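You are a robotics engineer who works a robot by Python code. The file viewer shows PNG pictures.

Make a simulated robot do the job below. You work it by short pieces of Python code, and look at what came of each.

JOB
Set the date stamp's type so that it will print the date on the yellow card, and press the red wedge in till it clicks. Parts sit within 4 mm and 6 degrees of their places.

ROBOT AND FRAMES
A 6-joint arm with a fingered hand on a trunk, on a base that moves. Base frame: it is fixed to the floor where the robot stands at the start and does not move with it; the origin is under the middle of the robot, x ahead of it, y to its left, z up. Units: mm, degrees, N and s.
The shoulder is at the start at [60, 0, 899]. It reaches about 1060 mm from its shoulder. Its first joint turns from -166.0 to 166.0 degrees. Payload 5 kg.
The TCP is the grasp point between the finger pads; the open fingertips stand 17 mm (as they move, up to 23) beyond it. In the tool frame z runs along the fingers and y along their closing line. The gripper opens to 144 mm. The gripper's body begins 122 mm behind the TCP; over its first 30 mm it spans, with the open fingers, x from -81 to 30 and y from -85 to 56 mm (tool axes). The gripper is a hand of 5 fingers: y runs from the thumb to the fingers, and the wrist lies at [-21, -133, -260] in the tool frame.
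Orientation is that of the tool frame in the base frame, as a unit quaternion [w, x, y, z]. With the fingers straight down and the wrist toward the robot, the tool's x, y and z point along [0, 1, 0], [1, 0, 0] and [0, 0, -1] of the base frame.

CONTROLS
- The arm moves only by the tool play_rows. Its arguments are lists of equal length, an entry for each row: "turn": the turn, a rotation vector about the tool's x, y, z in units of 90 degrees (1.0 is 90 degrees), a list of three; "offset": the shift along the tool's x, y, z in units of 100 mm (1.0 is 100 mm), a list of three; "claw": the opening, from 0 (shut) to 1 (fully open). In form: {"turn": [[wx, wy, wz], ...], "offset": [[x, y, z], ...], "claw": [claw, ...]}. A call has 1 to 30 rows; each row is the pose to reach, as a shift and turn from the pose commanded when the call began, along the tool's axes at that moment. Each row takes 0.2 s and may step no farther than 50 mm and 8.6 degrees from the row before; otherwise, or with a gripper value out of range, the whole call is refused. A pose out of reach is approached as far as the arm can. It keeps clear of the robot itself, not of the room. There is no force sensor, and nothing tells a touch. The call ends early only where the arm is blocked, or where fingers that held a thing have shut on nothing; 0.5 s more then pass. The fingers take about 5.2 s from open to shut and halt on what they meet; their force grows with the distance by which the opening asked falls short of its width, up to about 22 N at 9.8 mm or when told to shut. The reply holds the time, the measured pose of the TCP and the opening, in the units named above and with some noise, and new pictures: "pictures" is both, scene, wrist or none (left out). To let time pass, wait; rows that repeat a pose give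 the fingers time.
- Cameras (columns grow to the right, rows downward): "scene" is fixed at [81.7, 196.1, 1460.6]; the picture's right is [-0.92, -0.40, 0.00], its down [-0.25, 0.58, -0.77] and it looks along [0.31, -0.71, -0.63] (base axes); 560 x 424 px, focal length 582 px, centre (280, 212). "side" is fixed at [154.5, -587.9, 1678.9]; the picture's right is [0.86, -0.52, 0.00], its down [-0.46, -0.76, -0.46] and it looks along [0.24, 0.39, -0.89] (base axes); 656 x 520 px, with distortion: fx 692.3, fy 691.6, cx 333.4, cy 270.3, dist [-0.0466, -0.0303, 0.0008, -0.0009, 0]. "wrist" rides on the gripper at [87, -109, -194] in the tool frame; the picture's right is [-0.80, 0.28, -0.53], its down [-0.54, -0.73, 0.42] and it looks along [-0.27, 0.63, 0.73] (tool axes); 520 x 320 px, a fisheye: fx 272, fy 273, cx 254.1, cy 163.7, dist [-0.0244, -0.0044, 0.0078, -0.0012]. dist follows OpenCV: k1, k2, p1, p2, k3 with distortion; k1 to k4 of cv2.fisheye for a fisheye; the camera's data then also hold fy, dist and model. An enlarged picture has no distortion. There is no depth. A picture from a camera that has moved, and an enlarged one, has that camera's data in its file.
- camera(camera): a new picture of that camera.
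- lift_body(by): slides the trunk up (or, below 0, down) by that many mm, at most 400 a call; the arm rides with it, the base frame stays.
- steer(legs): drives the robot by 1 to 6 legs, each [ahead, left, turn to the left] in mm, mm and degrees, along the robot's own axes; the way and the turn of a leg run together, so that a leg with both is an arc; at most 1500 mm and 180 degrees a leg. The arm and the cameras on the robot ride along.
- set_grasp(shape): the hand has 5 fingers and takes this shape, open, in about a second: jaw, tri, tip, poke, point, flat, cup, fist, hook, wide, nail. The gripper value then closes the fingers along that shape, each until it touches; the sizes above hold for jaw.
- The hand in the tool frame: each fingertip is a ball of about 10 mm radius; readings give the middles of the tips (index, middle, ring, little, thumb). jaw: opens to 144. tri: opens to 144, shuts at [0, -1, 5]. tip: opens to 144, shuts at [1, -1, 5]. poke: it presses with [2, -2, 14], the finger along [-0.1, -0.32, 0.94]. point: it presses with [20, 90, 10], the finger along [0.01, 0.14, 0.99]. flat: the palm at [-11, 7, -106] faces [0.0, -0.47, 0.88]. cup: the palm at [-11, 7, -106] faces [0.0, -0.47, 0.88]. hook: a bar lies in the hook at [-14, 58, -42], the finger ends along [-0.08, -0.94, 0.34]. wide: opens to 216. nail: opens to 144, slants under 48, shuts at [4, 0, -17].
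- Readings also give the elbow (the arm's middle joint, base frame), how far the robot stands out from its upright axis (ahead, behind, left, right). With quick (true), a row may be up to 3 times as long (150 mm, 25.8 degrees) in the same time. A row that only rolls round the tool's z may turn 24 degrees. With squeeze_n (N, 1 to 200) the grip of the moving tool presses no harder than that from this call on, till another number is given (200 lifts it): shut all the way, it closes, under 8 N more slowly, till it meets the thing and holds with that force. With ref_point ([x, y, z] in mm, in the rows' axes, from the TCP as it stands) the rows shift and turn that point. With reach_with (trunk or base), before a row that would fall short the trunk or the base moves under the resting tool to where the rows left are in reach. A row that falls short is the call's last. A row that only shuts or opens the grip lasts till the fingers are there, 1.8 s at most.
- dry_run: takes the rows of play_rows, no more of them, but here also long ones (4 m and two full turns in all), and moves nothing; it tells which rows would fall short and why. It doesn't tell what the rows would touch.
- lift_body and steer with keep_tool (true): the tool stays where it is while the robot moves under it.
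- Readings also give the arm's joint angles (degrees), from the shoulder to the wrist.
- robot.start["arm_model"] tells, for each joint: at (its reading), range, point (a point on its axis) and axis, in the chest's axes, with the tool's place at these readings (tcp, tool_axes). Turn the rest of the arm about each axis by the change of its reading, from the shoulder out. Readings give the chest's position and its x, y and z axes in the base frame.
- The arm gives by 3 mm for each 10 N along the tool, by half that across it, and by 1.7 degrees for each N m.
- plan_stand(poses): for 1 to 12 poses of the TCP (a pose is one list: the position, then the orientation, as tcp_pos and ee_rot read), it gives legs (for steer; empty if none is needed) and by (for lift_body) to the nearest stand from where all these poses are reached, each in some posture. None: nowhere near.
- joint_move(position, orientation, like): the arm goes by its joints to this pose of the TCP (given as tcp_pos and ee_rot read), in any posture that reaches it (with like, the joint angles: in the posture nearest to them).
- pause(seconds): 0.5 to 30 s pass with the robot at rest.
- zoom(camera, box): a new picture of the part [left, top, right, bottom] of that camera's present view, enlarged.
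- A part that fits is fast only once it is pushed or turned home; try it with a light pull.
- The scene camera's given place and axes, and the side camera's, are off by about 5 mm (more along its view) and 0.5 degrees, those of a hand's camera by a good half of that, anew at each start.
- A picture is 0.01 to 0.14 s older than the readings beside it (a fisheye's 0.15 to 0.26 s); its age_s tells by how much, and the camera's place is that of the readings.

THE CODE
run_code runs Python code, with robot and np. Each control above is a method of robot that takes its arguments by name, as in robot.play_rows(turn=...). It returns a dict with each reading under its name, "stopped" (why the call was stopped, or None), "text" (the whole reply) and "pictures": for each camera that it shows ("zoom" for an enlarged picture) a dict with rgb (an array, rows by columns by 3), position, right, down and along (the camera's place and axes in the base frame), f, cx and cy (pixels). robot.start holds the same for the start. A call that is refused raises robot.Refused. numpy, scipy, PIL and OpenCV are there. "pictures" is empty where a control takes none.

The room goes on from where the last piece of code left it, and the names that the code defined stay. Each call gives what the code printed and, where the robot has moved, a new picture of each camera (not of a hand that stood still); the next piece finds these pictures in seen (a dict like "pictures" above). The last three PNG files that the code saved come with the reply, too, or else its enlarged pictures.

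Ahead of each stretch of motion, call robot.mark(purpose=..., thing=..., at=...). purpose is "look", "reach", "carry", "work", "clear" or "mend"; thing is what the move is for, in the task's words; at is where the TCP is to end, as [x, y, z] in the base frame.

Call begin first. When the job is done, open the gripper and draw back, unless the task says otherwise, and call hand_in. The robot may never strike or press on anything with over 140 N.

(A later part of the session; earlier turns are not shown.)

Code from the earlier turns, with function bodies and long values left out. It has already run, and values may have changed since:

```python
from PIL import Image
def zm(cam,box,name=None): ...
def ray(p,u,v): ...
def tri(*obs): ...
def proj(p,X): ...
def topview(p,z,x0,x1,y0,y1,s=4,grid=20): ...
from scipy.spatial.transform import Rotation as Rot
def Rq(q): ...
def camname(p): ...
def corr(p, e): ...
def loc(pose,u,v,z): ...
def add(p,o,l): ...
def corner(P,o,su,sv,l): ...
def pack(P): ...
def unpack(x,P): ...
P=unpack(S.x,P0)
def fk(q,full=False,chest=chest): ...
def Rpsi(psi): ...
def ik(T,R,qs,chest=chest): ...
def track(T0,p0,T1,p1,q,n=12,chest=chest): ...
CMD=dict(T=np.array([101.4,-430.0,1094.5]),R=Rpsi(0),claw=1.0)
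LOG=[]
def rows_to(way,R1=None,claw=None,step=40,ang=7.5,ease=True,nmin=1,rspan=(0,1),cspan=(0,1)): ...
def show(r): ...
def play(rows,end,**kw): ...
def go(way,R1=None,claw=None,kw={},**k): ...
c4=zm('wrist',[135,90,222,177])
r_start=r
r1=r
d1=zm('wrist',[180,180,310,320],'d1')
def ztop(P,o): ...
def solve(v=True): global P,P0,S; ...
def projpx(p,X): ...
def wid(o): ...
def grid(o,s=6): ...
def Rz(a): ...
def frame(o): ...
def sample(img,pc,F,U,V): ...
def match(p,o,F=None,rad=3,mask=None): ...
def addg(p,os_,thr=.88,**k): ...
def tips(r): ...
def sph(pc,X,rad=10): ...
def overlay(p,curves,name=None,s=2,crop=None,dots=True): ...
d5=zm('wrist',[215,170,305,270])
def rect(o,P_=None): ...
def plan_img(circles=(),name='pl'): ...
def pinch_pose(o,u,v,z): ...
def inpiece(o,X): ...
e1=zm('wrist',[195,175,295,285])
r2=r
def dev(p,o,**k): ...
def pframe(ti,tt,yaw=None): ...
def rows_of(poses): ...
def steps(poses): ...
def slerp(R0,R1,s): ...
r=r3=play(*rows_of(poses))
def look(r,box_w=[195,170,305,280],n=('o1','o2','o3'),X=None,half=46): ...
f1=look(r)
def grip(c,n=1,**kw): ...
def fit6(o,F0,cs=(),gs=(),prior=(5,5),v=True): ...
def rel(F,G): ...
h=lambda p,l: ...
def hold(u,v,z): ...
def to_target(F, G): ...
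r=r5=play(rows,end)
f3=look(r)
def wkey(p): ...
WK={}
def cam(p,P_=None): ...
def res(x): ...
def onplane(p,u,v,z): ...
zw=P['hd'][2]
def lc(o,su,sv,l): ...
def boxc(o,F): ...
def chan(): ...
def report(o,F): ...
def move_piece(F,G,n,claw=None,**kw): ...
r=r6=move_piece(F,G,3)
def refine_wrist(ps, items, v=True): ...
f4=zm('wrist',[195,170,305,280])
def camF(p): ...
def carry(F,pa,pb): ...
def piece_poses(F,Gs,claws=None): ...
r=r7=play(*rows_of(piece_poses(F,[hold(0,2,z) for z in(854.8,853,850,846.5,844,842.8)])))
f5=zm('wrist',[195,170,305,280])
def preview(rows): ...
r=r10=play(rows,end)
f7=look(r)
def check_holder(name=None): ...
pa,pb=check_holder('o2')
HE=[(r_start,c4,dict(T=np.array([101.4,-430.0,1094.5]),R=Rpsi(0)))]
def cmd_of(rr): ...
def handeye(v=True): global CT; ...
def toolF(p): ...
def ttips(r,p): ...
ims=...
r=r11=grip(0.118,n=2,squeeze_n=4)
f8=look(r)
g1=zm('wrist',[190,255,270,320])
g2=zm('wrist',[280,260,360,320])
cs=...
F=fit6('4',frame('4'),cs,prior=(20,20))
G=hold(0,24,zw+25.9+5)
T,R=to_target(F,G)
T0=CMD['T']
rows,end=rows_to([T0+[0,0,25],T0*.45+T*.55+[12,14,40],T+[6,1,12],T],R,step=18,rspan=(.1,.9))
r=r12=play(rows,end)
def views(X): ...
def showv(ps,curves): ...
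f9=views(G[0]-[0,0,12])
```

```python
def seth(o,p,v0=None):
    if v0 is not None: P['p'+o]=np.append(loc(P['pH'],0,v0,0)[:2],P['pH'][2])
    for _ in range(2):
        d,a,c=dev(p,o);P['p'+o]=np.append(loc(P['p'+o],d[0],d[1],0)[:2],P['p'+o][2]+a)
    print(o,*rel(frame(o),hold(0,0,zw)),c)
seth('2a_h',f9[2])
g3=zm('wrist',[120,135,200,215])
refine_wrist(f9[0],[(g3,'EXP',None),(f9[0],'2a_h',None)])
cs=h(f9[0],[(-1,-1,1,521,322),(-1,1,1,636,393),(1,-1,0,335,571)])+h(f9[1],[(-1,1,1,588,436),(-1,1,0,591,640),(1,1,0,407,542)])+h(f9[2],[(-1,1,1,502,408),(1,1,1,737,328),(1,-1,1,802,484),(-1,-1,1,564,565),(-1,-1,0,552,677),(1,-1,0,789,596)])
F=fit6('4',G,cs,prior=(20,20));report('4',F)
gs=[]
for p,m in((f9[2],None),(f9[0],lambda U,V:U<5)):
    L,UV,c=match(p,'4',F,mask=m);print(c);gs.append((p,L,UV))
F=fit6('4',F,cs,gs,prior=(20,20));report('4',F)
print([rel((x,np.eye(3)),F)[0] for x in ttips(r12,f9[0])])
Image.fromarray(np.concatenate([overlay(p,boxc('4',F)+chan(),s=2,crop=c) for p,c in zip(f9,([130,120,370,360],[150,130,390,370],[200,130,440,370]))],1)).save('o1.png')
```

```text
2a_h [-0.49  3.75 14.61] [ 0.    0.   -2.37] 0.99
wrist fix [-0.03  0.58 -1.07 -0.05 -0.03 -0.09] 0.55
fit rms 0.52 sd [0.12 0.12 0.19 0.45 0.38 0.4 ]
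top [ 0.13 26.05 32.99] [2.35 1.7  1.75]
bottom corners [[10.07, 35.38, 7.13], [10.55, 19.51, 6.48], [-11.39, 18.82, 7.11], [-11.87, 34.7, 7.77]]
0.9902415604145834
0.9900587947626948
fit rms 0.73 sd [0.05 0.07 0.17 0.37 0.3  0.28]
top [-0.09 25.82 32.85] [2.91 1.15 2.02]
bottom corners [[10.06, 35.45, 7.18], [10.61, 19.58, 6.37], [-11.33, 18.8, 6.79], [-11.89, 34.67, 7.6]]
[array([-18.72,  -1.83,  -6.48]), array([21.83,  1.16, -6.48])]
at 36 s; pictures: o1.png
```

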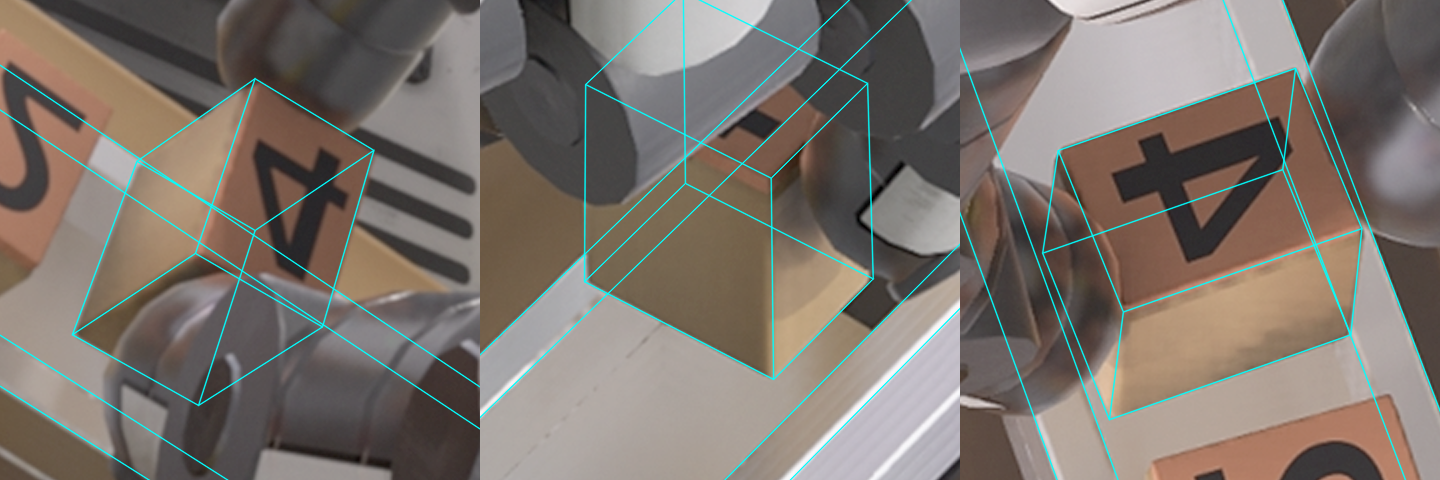

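```python
G=hold(0,23,zw+25.9+1.5)
r=r13=move_piece(F,G,3);print(r['fingertips'])
f10=views(G[0]-[0,0,12]);g3=zm('wrist',[120,135,200,215])
refine_wrist(f10[0],[(g3,'EXP',None),(f10[0],'2a_h',None)])
F=carry(F,f9[0],f10[0]);report('4',F)
def track_fit(o,F,items,prior=(.5,.2)):
    gs=[]
    for p,m in items:
        L,UV,c=match(p,o,F,mask=m);print(camname(p),round(c,2),end=' ')
        if c>.9: gs.append((p,L,UV))
    return fit6(o,F,(),gs,prior=prior)
F=track_fit('4',F,[(f10[2],None),(f10[0],lambda U,V:U<5)]);report('4',F)
def tri3(ps,curves,name='o1'): Image.fromarray(np.concatenate([overlay(p,curves,s=2,crop=c) for p,c in zip(ps,([100,100,380,380],[140,80,420,360],[190,120,470,400]))],1)).save(name+'.png')
tri3(f10,boxc('4',F)+chan())
```

```text
t 36.7 stopped None tcp [344.9, -302.7, 855.5] cmd [ 344.01 -303.37  854.48] err [0.89 0.67 1.02] rot err [ 0.06 -0.08 -0.14] w 19.6 tips [0.7, 20.6, 7.1] [-1.9, -19.9, 4.5] q [34.7, 16.1, 0.0, 96.4, -65.1, 131.7, 110.4]
[[0.7, 20.6, 7.1], [-11.7, -4.0, -78.1], [-35.1, -8.4, -88.8], [-51.9, -10.5, -95.6], [-1.9, -19.9, 4.5]]
wrist fix [-0.38  0.62 -0.74  0.07 -0.08 -0.45] 1.31
top [ 0.05 22.6  28.71] [ 0.33 -0.11  0.69]
bottom corners [[10.98, 30.83, 2.88], [11.17, 14.93, 2.79], [-10.79, 14.67, 2.74], [-10.98, 30.57, 2.83]]
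side 0.98 wrist 0.99 fit rms 0.62 sd [0.09 0.13 0.36 0.2  0.2  0.18]
top [-0.18 21.94 28.27] [ 0.31 -0.12  0.7 ]
bottom corners [[10.76, 30.17, 2.44], [10.95, 14.27, 2.35], [-11.01, 14.0, 2.31], [-11.2, 29.9, 2.39]]
at 37 s; pictures: scene, wrist, side, o1.png
```

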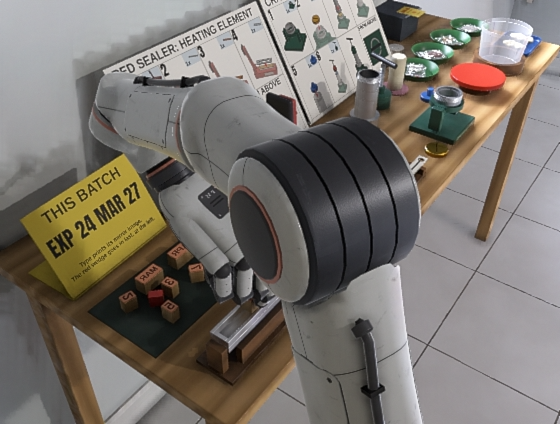

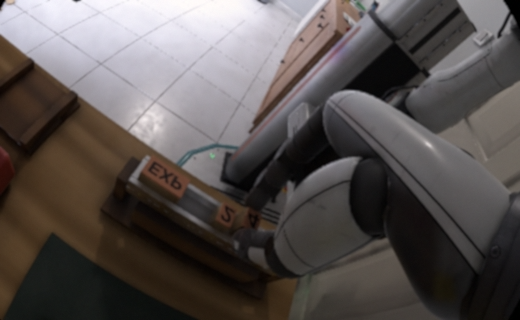

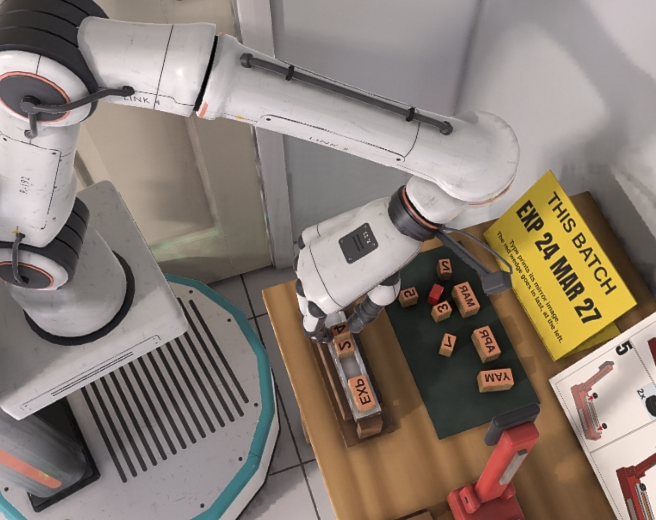

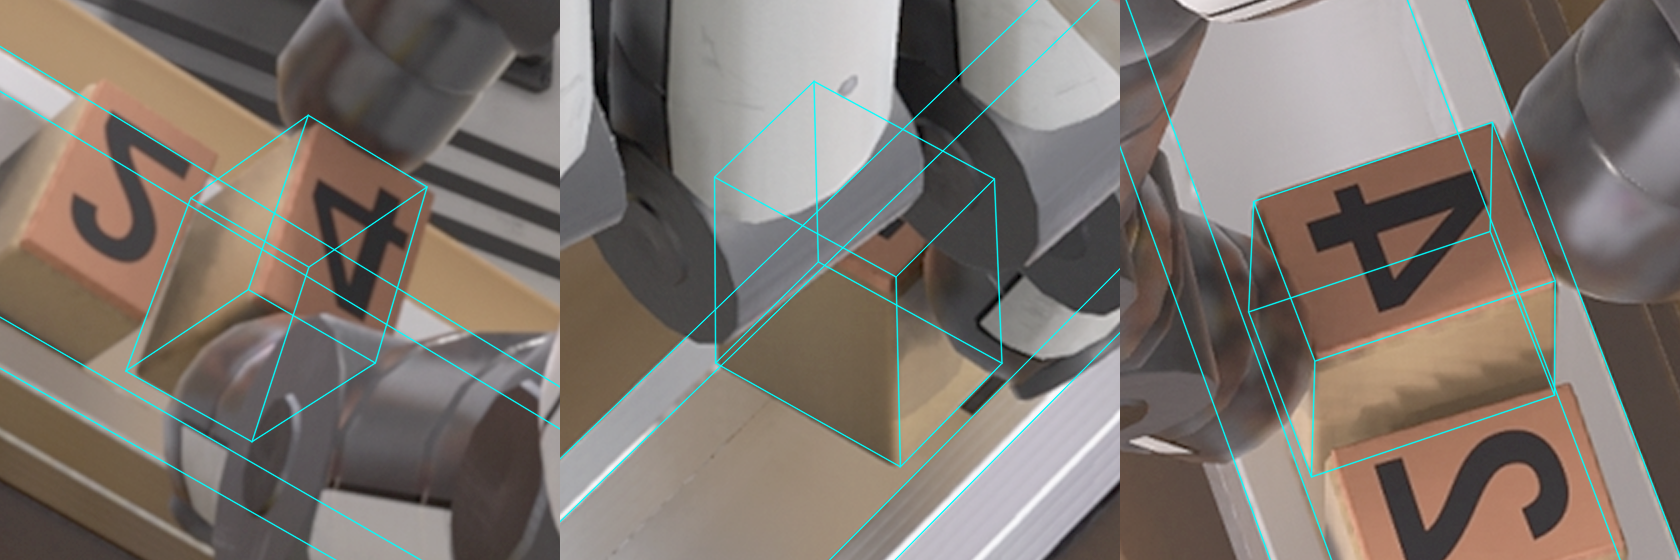

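```python
F12=fit6('4',hold(0,25.8,zw+33),cs,gs,prior=(20,20),v=False)
f10=views(G[0]-[0,0,12]);g3=zm('wrist',[120,135,200,215])
refine_wrist(f10[0],[(g3,'EXP',None),(f10[0],'2a_h',None)])
F=carry(F12,f9[0],f10[0]);report('4',F)
F=track_fit('4',F,[(f10[2],None),(f10[0],lambda U,V:U<5)]);report('4',F)
tri3(f10,boxc('4',F)+chan())
```

```text
wrist fix [-0.38  0.62 -0.74  0.07 -0.08 -0.45] 1.31
top [ 0.05 22.6  28.71] [ 0.33 -0.11  0.69]
bottom corners [[10.98, 30.83, 2.88], [11.17, 14.93, 2.79], [-10.79, 14.67, 2.74], [-10.98, 30.57, 2.83]]
side 0.98 wrist 0.99 fit rms 0.63 sd [0.09 0.13 0.36 0.2  0.2  0.18]
top [-0.18 21.94 28.27] [ 0.31 -0.12  0.7 ]
bottom corners [[10.76, 30.17, 2.44], [10.95, 14.27, 2.35], [-11.0, 14.0, 2.31], [-11.2, 29.9, 2.39]]
at 37 s; pictures: o1.png
```

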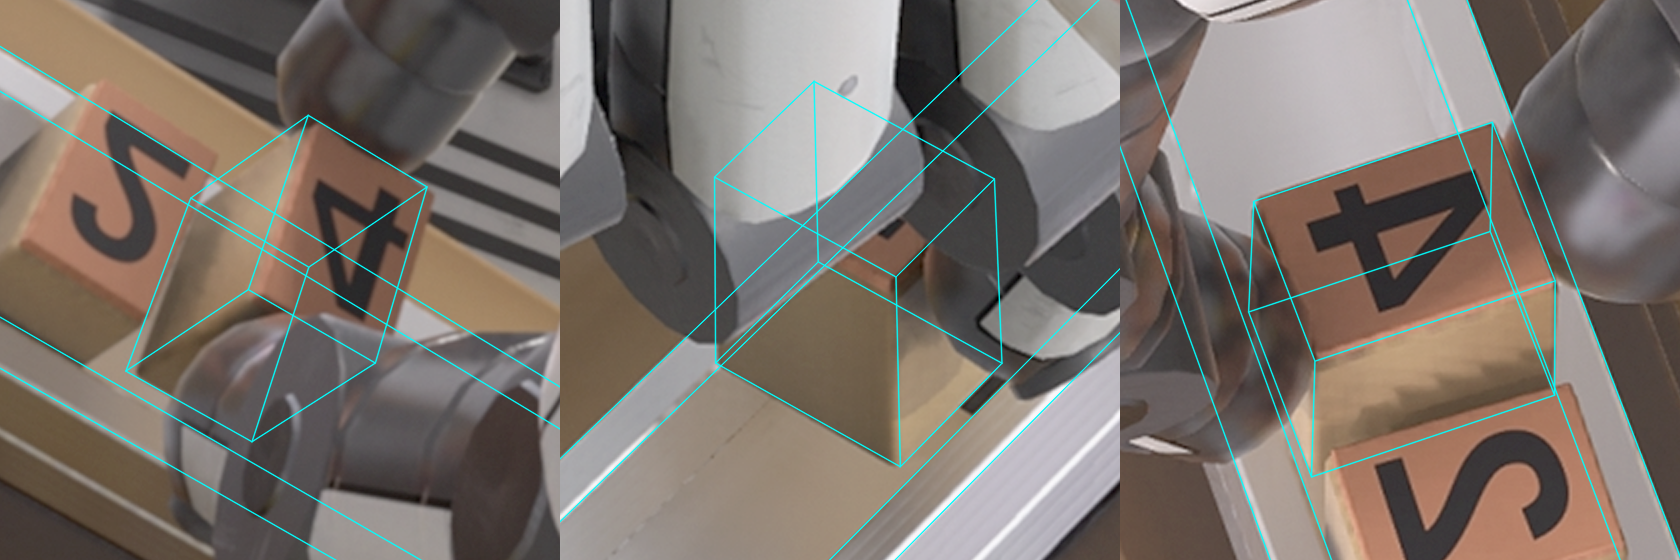

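```python
r=r14=play(*rows_of(piece_poses(F,[hold(0,22,zw+z) for z in(27.5,25.5,22.5,19.5,17.8)])));print(r['fingertips'])
G=hold(0,22,zw+17.8)
f11=views(G[0]-[0,0,12]);g3=zm('wrist',[120,135,200,215])
refine_wrist(f11[0],[(g3,'EXP',None),(f11[0],'2a_h',None)])
F=track_fit('4',G,[(f11[2],None),(f11[0],lambda U,V:U<5)]);report('4',F)
tri3(f11,boxc('4',F)+chan())
```

```text
t 38.0 stopped None tcp [345.0, -303.5, 844.7] cmd [ 344.17 -303.37  844.01] err [ 0.83 -0.13  0.69] rot err [ 0.07 -0.04 -0.03] w 19.3 tips [0.7, 20.6, 7.1] [-1.9, -19.9, 4.5] q [34.7, 16.9, 0.0, 97.0, -63.7, 129.9, 112.9]
[[0.7, 20.6, 7.1], [-11.7, -4.0, -78.1], [-35.1, -8.4, -88.8], [-51.9, -10.5, -95.6], [-1.9, -19.9, 4.5]]
wrist fix [-0.36  0.4  -0.57 -0.   -0.05 -0.15] 0.5
side 0.98 wrist 0.98 fit rms 0.38 sd [0.09 0.13 0.36 0.2  0.2  0.18]
top [-0.27 22.25 18.2 ] [-0.02 -0.01  0.02]
bottom corners [[10.71, 30.2, -7.7], [10.71, 14.3, -7.69], [-11.25, 14.29, -7.7], [-11.25, 30.19, -7.7]]
at 38 s; pictures: scene, wrist, side, o1.png
```

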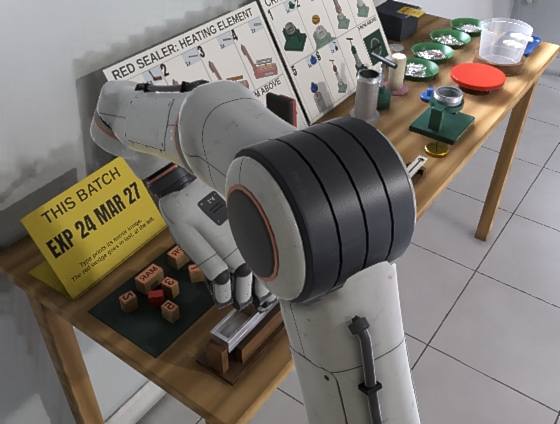

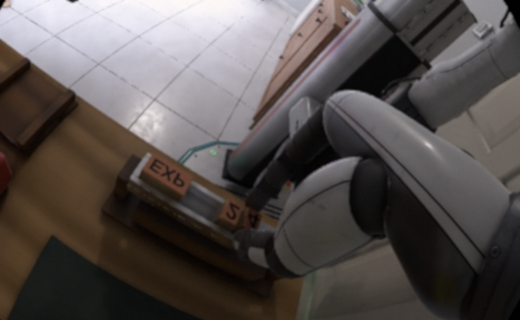

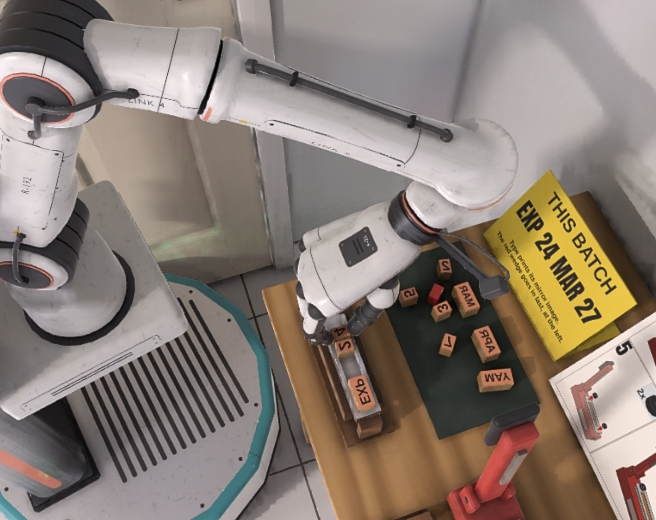

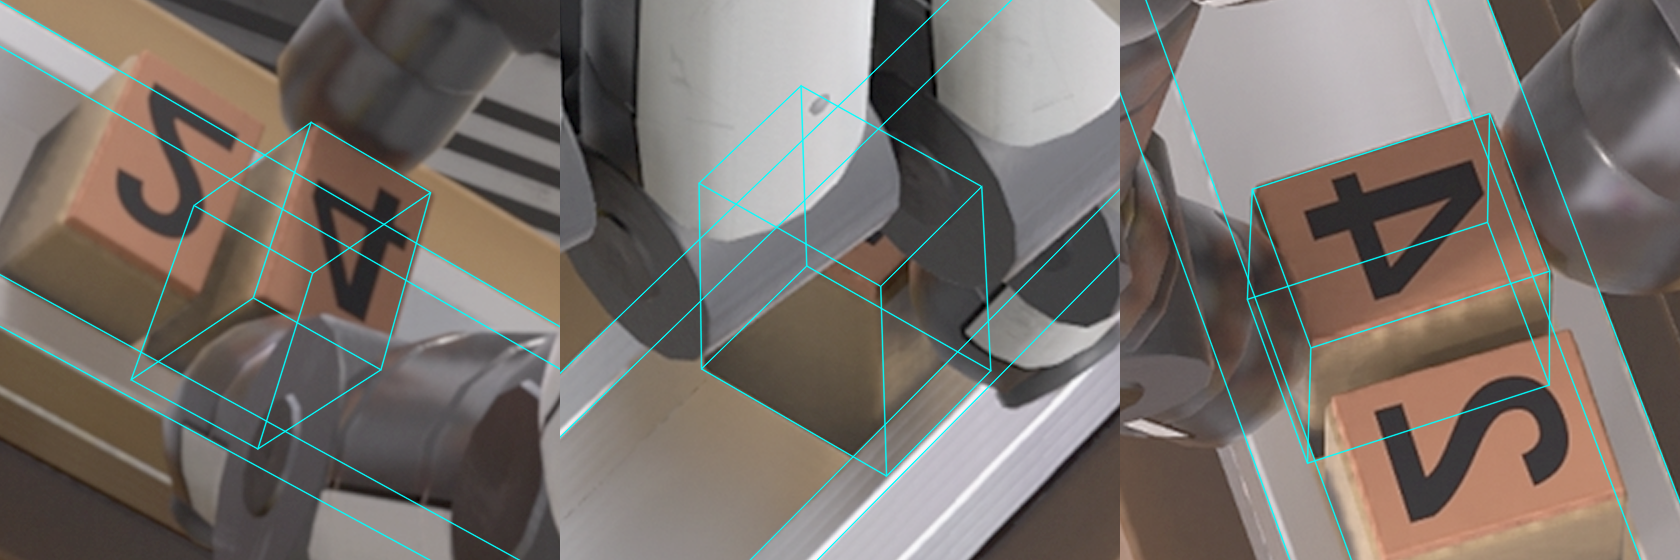

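```python
def slide(F,v1,z1,n):
    (u0,v0,z0),_=rel(F,hold(0,0,zw));t=np.linspace(0,1,n+1)[1:];s=.3*t+.7*t*t*(3-2*t)
    return play(*rows_of(piece_poses(F,[hold(0,v0+(v1-v0)*a,zw+z0+(z1-z0)*a) for a in s])))
r=r15=slide(F,-16.3,17.2,11);print(r['fingertips'])
G=hold(0,-16.3,zw+17.2)
f12=views(G[0]-[0,0,12]);g3=zm('wrist',[155,160,235,240])
refine_wrist(f12[0],[(g3,'EXP',None)])
F=track_fit('4',G,[(f12[2],None),(f12[0],lambda U,V:U<5)]);report('4',F)
seth('2a_h',f12[2],-32.4)
tri3(f12,boxc('4',F)+chan())
```

```text
t 40.6 stopped None tcp [337.3, -339.4, 843.6] cmd [ 336.38 -341.13  843.01] err [0.92 1.73 0.59] rot err [ 0.15 -0.1  -0.05] w 19.3 tips [0.7, 20.6, 7.1] [-1.9, -19.9, 4.5] q [38.4, 19.3, 0.0, 93.8, -65.5, 129.2, 109.8]
[[0.7, 20.6, 7.1], [-11.7, -4.0, -78.1], [-35.1, -8.4, -88.8], [-51.9, -10.5, -95.6], [-1.9, -19.9, 4.5]]
wrist fix [-0.19 -0.26 -0.23  0.03 -0.02 -0.  ] 0.27
side 0.98 wrist 0.98 fit rms 0.69 sd [0.08 0.12 0.37 0.2  0.2  0.18]
top [ -0.3  -16.15  16.27] [-0.02 -0.04  0.15]
bottom corners [[10.68, -8.18, -9.63], [10.72, -24.08, -9.62], [-11.24, -24.14, -9.64], [-11.28, -8.24, -9.64]]
2a_h [ -0.31 -31.65  14.61] [ 0.    0.   -0.29] 0.99
at 41 s; pictures: scene, wrist, side, o1.png
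```

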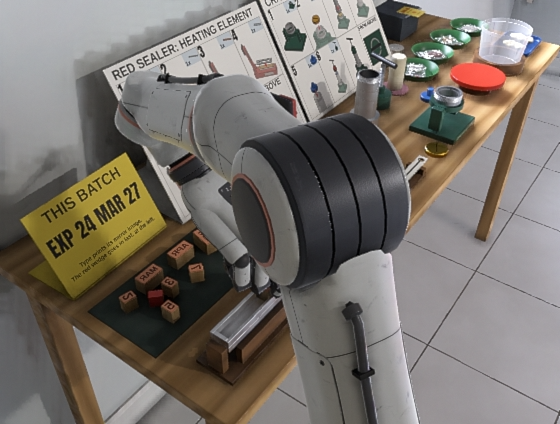

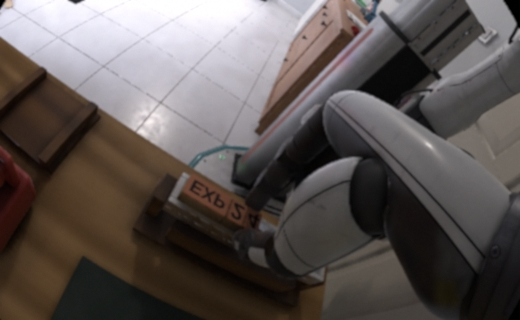

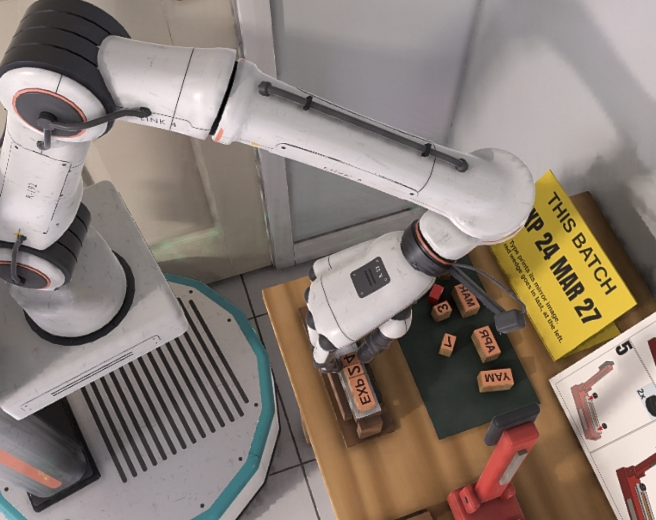

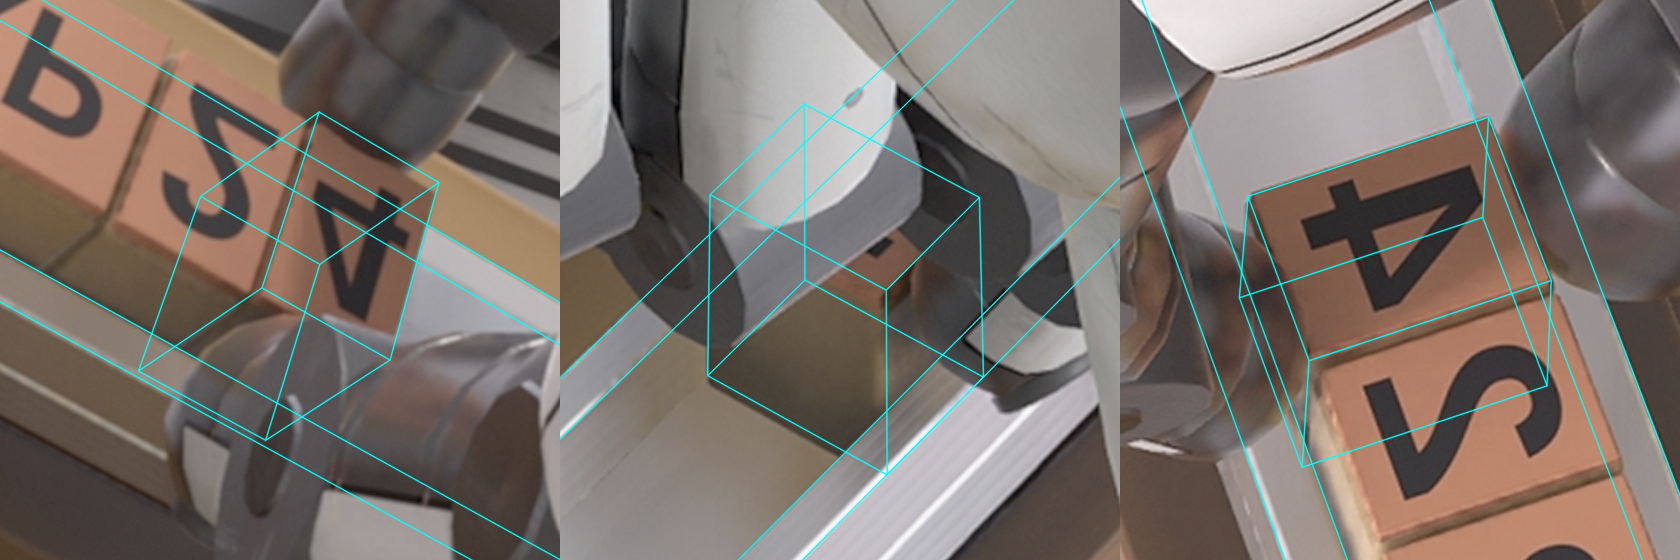

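```python
robot.mark(purpose='clear',thing='type 4',at=(CMD['T']+[0,0,30]).tolist())
r=r16=grip(0.21);print(r['fingertips'])
f13=views(G[0]-[0,0,12]);tri3(f13,chan())
seth('2a_h',f13[2]);seth('4_h',f13[2],-15.7)
Tt,Rt=toolF(f3[0]);th=np.array(r5['fingertips'][4])
X,e=tri((cam(f3[0]),215,299),(cam(f3[1]),200,287));print('nail corner rel thumb',Rt.T@(X-Tt)-th,e)
o,d=ray(cam(f3[1]),255,306)
for s in np.arange(-6,7,2):
    Y=o+d*(np.dot(X-o,d)-8+s);print(Rt.T@(Y-Tt)-th)
print('2b in MAR',[inpiece('MAR',np.append(c,790))[:2] for c in rect('2b')]);print('APR',[inpiece('MAR',np.append(c,790))[:2] for c in rect('APR')]);print('W',[inpiece('MAR',np.append(c,790))[:2] for c in rect('W')])
```

```text
t 42.1 stopped None tcp [337.3, -339.3, 843.7] cmd [ 336.38 -341.13  843.01] err [0.92 1.83 0.69] rot err [-0.01 -0.08 -0.06] w 30.8 tips [-0.3, 26.1, 6.0] [0.2, -25.2, 4.5] q [38.4, 19.3, 0.0, 93.9, -65.5, 129.2, 109.8]
[[-0.3, 26.1, 6.0], [-12.1, -4.8, -71.7], [-35.8, -8.1, -81.4], [-52.4, -10.6, -91.9], [0.2, -25.2, 4.5]]
2a_h [ -0.3  -31.78  14.61] [ 0.    0.   -0.39] 0.99
4_h [ -0.44 -16.03  14.61] [0.   0.   0.61] 0.97
nail corner rel thumb [ 6.19 -8.58  5.88] [0.8, 0.8]
[-12.17  -8.96  -0.63]
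[-11.21  -8.14   0.92]
[-10.25  -7.32   2.47]
[-9.29 -6.49  4.02]
[-8.33 -5.67  5.57]
[-7.37 -4.84  7.12]
[-6.41 -4.02  8.67]
2b in MAR [array([-14.58,  67.36]), array([ 0.98, 63.66]), array([-4.11, 42.26]), array([-19.67,  45.96])]
APR [array([  9.68, -51.02]), array([  9.  , -93.01]), array([-13.  , -92.65]), array([-12.32, -50.66])]
W [array([-39.72,  10.45]), array([-49.55,  20.41]), array([-33.89,  35.86]), array([-24.06,  25.9 ])]
at 42 s; pictures: scene, wrist, side, o1.png
```

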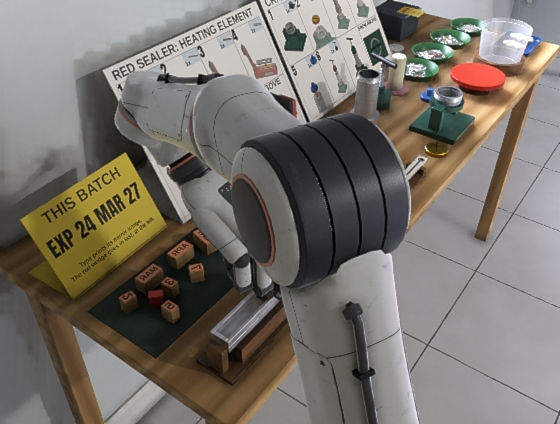

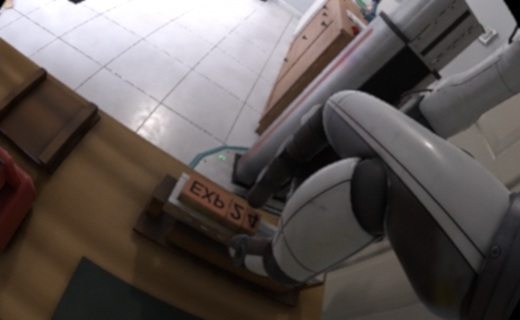

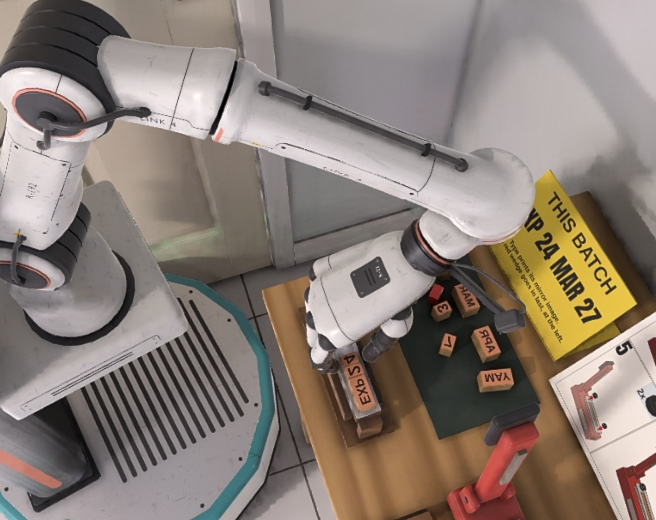

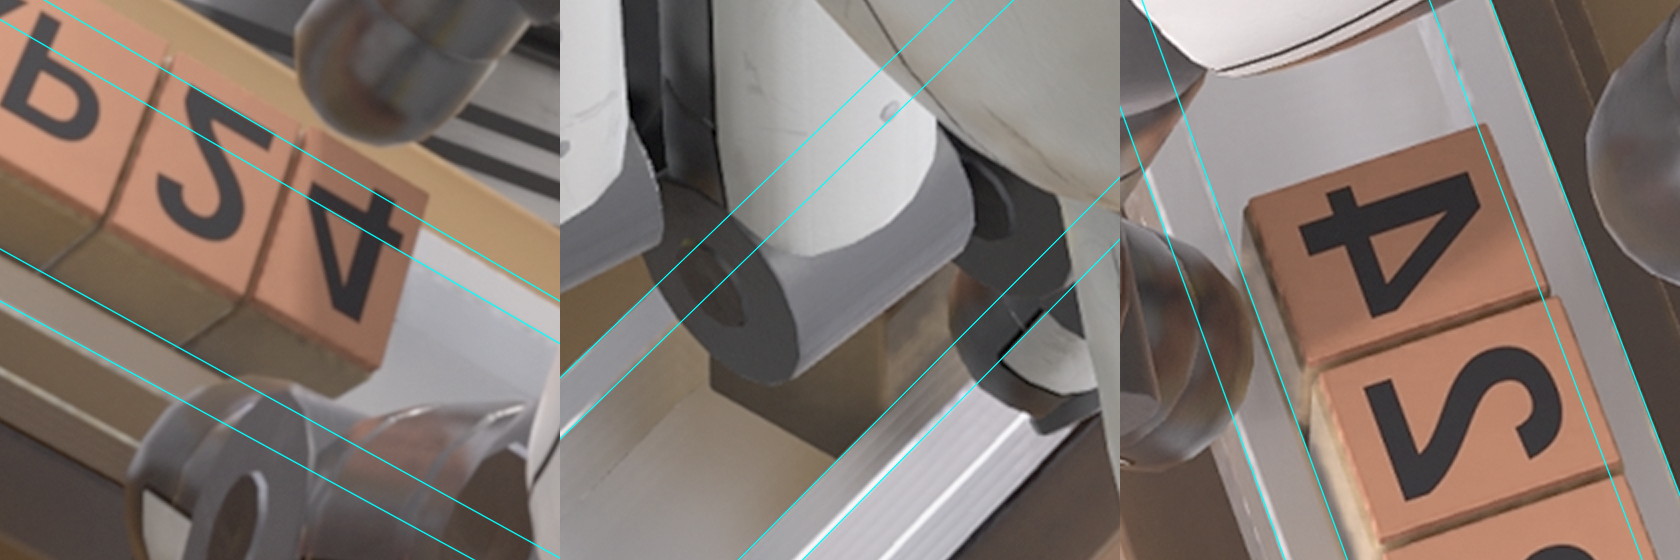

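```python
def pose_from_tips(ti_t,tt_t,Xi,Xt):
    # thumb tip goes to Xt, index toward Xi; the hand stays upright about that line
    ti_t=np.array(ti_t,float);tt_t=np.array(tt_t,float)
    def fr(y,z):
        y=y/np.linalg.norm(y);x=np.cross(y,z);x/=np.linalg.norm(x);return np.stack([x,y,np.cross(x,y)],1)
    R=fr(Xi-Xt,[0,0,-1])@fr(ti_t-tt_t,[0,0,1]).T;return Xt-R@tt_t,R
zt=ztop(P,'MAR')
T,R=pose_from_tips([.6,33,5.5],[0,-33,4.5],loc(P['pMAR'],.5,-32,zt+15),loc(P['pMAR'],6,34,zt+15))
T0=CMD['T']
rows,end=rows_to([T0+[0,0,24],T0*.55+T*.45+[0,0,42],T+[-8,0,18],T],R,0.32,step=24,rspan=(.1,.92),cspan=(.15,.6))
print(len(rows['claw']),robot.dry_run(**rows)['text'])
robot.mark(purpose='reach',thing='type MAR',at=(T-[0,0,20]).tolist())
r=r17=play(rows,end);print(r['fingertips'])
f14=views(loc(P['pMAR'],0,10,zt))
def autofix(p0,names,masks={}):
    w=cam(robot.camera(camera='wrist')['pictures']['wrist']);items=[]
    for o in names:
        d=frame(o)[0]-w['position'];x,y,z=d@w['right'],d@w['down'],d@w['along'];rr=np.hypot(x,y);t=np.arctan2(rr,z);k=w['dist']
        td=t*(1+k[0]*t**2+k[1]*t**4+k[2]*t**6+k[3]*t**8);u,v=w['cx']+w['f']*td*x/rr,w['cy']+w['fy']*td*y/rr
        if not(5<u<515 and 5<v<318) or t>1.0: continue
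        u=int(np.clip(u,40,480));v=int(np.clip(v,40,280));items.append((zm('wrist',[u-40,v-40,u+40,v+40]),o,masks.get(o)))
    refine_wrist(p0,items)
autofix(f14[0],['MAR','APR','2b','3','5','7'])
print([inpiece('MAR',x) for x in ttips(r,f14[0])],[inpiece('MAR',x) for x in tips(r)])
for p,n in zip(f14,('o1','o2','o3')): overlay(p,[sph(cam(p),x,a) for x,a in zip(ttips(r,f14[0]),(9.2,10.5))],n,s=2 if n=='o1' else 1)
```

```text
19 every row is in reach
fingertips at the last pose, as now bent (base frame): [[533.0, -353.0, 806.0], [531.0, -319.0, 883.0], [509.0, -309.0, 892.0], [495.0, -301.0, 903.0], [548.0, -303.0, 807.0]]
t 46.3 stopped None tcp [542.3, -327.7, 812.4] cmd [ 540.12 -328.25  811.09] err [2.18 0.55 1.31] rot err [ 0.12 -0.36 -0.04] w 45.4 tips [-0.1, 32.7, 6.2] [0.0, -34.4, 3.9] q [20.8, 19.0, 0.0, 97.7, -64.2, 79.2, 81.6]
[[-0.1, 32.7, 6.2], [-11.7, -4.7, -66.8], [-35.0, -9.3, -79.6], [-51.5, -11.4, -87.6], [0.0, -34.4, 3.9]]
skip MAR 0.89
skip APR 0.54
skip 2b 0.81
skip 3 0.61
skip 5 0.07
skip 7 0.22
wrist fix [0. 0. 0. 0. 0. 0.] 0.0
[array([  0.92, -30.28,  15.23]), array([ 7.21, 36.55, 16.45])] [array([  1.87, -30.44,  15.54]), array([ 8.11, 36.39, 16.97])]
at 46 s; pictures: scene, wrist, side, o1.png, o2.png, o3.png
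```

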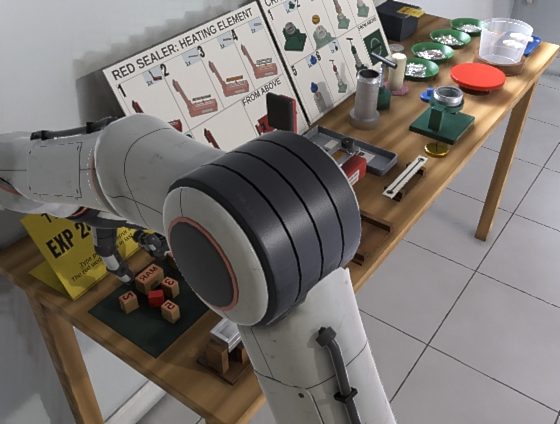

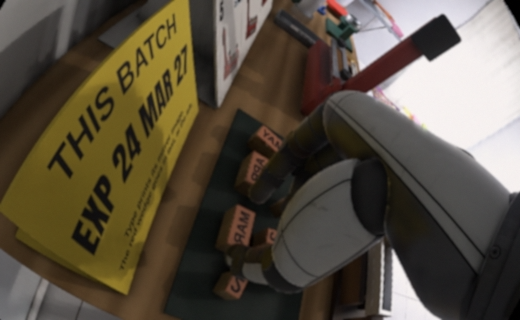

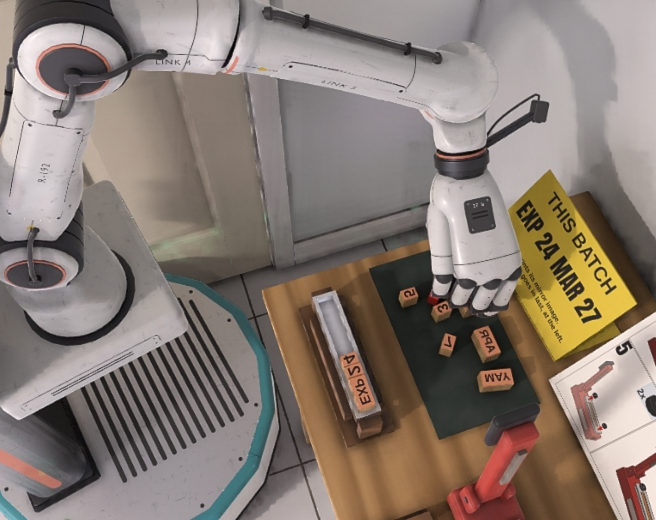

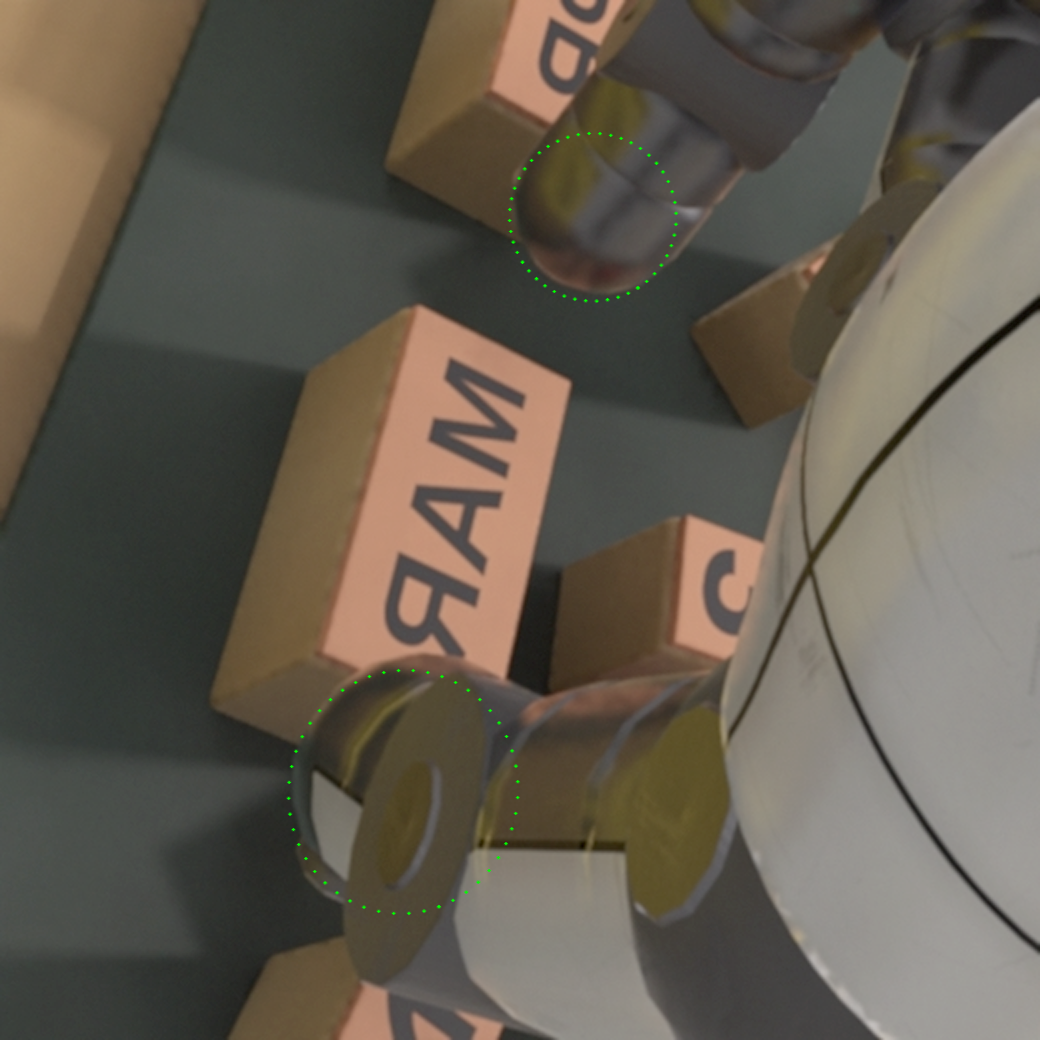

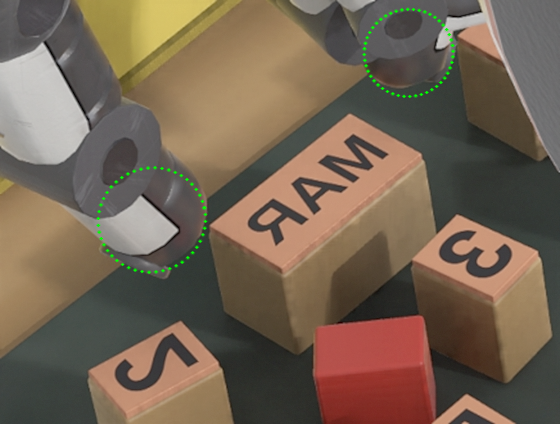

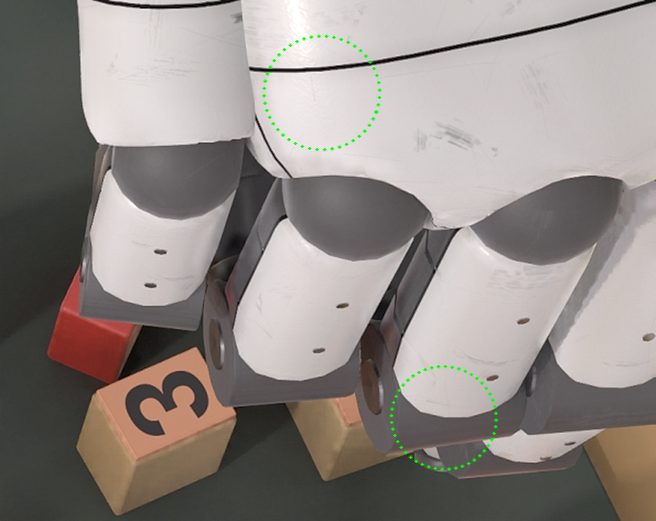

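```python
g2=zm('wrist',[195,240,275,320])
refine_wrist(f14[0],[(f14[0],'MAR',lambda U,V:V<14),(g2,'2b',lambda U,V:U>-2)])
tp=[inpiece('MAR',x) for x in ttips(r17,f14[0])];print(tp)
d=np.array([6.0,34.0,-5.0])-tp[1];print(d)
r=r18=go([CMD['T']+frame('MAR')[1]@(d*[1,1,.4]),CMD['T']+frame('MAR')[1]@d],step=6)
f15=views(loc(P['pMAR'],0,10,zt))
refine_wrist(f15[0],[(f15[0],'MAR',None)])
print([inpiece('MAR',x) for x in ttips(r,f15[0])],[inpiece('MAR',x) for x in tips(r)])
print(dev(f15[1],'MAR'),dev(f15[1],'2b'))
for p,n in zip(f15[:2],('o1','o2')): overlay(p,[sph(cam(p),x,a) for x,a in zip(ttips(r,f15[0]),(9.2,10.5))],n,s=2)
```

```text
wrist fix [ 0.68 -0.16 -1.27  0.01  0.06 -0.05] 0.7
[array([  0.63, -29.87,  16.78]), array([ 6.9 , 36.96, 17.95])]
[ -0.9   -2.96 -22.95]
t 47.8 stopped None tcp [538.0, -329.6, 788.0] cmd [ 538.65 -330.98  788.13] err [-0.65  1.38 -0.13] rot err [ 0.12 -0.36 -0.04] w 45.4 tips [-0.1, 32.7, 6.2] [0.0, -34.4, 3.9] q [21.2, 20.1, 0.0, 99.7, -64.0, 76.0, 84.8]
wrist fix [-0.83 -0.56 -0.08  0.07 -0.1   0.01] 0.6
[array([ -1.26, -34.24,  -8.43]), array([ 5.11, 32.58, -7.15])] [array([ -1.97, -33.16,  -8.86]), array([ 4.28, 33.67, -7.43])]
(array([ 0.06, -0.07]), -0.03, np.float64(0.86)) (array([-0.12,  0.19]), -0.1, np.float64(0.99))
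at 48 s; pictures: scene, wrist, side, o1.png, o2.png
```

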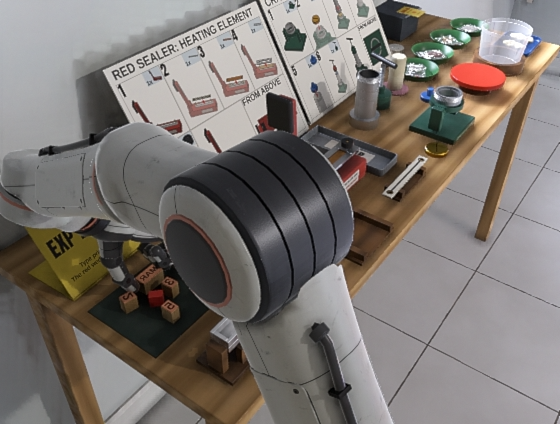

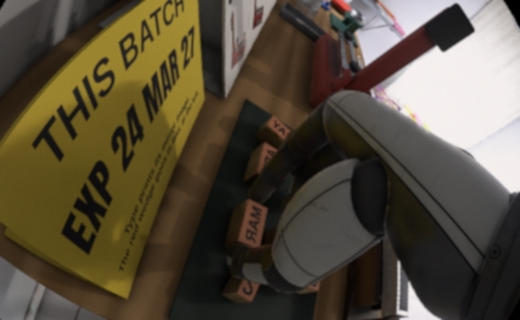

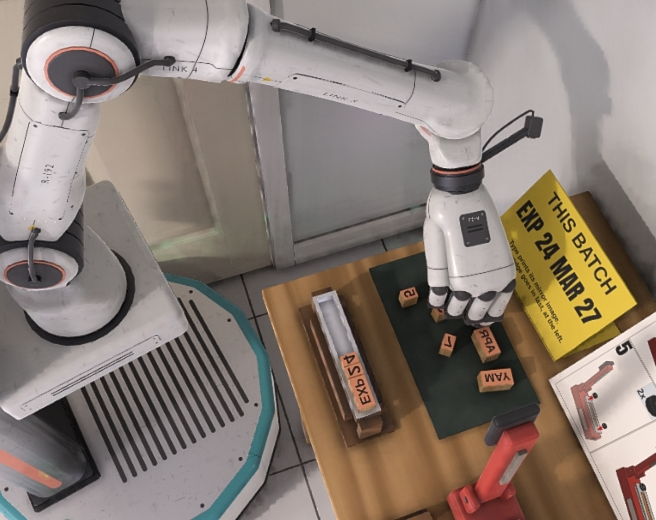

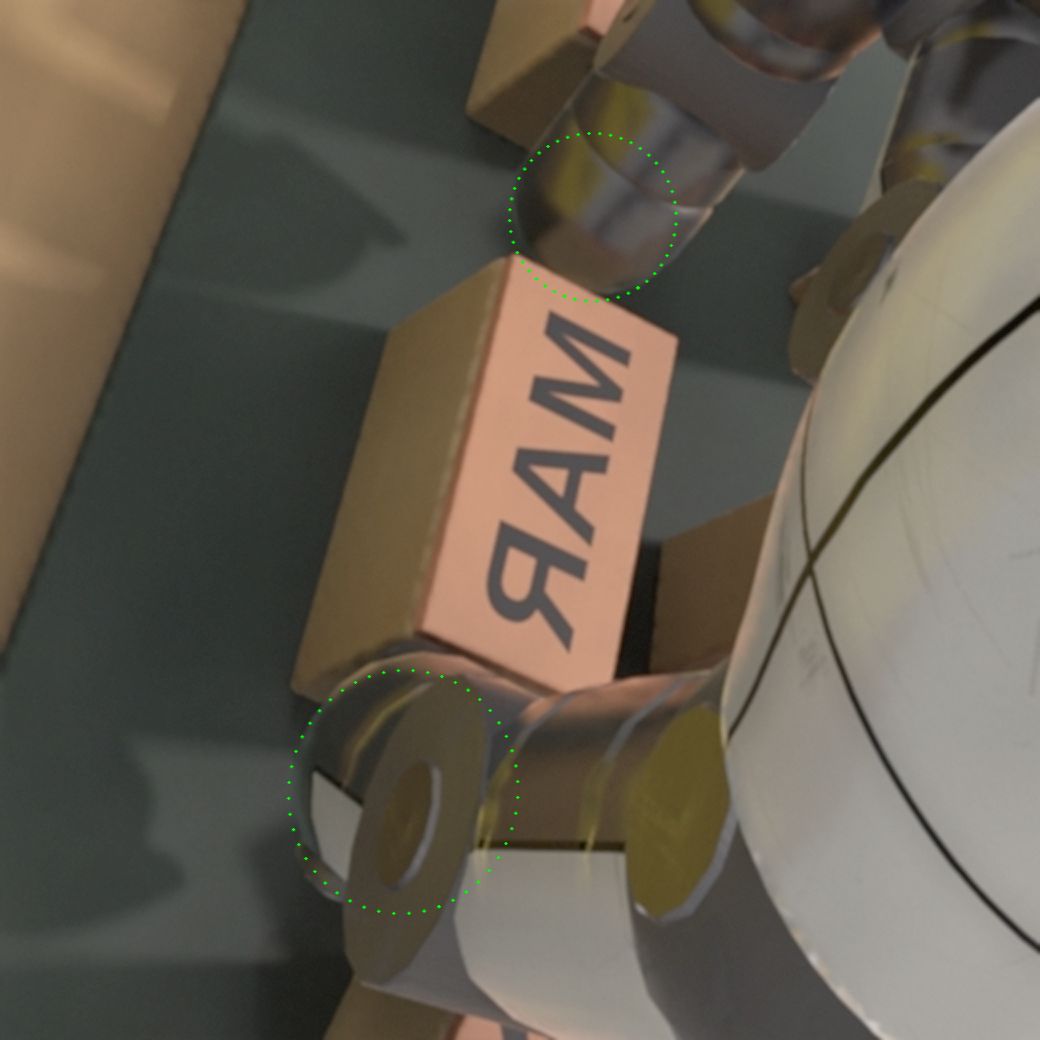

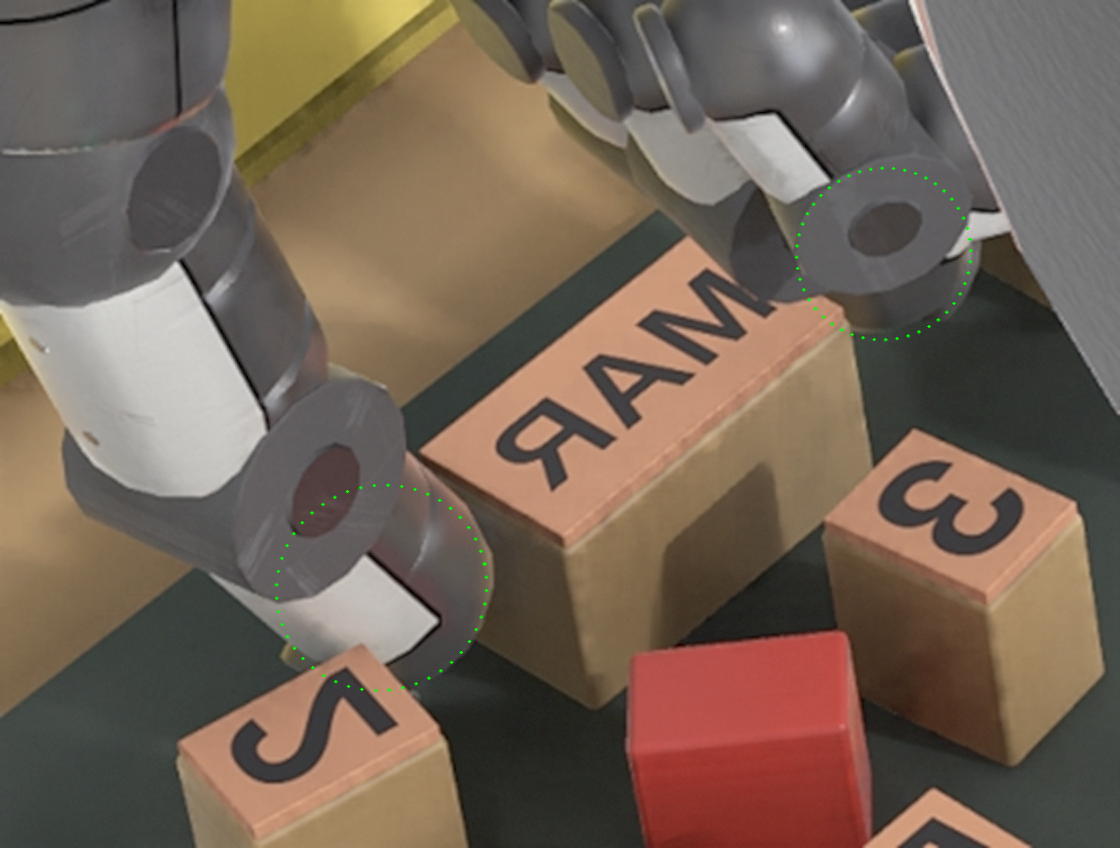

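```python
r=r19=grip(0.255,n=2,squeeze_n=4);print(r['fingertips'])
f16=views(loc(P['pMAR'],0,10,zt))
WK[wkey(f16[0])]=np.zeros(6)
print([inpiece('MAR',x) for x in ttips(r,f15[0])])
print(dev(f16[1],'MAR',mask=lambda U,V:V>-8),dev(f16[0],'MAR'),dev(f16[1],'2b'))
for p,n in zip(f16[:2],('o1','o2')): overlay(p,[],n,s=1)
```

```text
t 49.1 stopped None tcp [538.2, -329.6, 788.4] cmd [ 538.65 -330.98  788.13] err [-0.45  1.38  0.27] rot err [ 0.02 -0.23 -0.04] w 40.6 tips [-0.4, 28.9, 4.7] [0.4, -30.6, 3.2] q [21.1, 20.1, 0.0, 99.7, -64.1, 76.0, 84.8]
[[-0.4, 28.9, 4.7], [-12.0, -4.8, -76.9], [-35.2, -9.3, -86.9], [-51.8, -10.1, -95.0], [0.4, -30.6, 3.2]]
[array([ -1.2 , -30.41,  -6.98]), array([ 5.16, 28.77, -6.39])]
(array([ 0.43, -1.18]), -1.44, np.float64(1.0)) (array([-2.12, -2.22]), -1.7, np.float64(0.99)) (array([-0.1 , -0.06]), -0.01, np.float64(1.0))
at 49 s; pictures: scene, wrist, side, o1.png, o2.png
```

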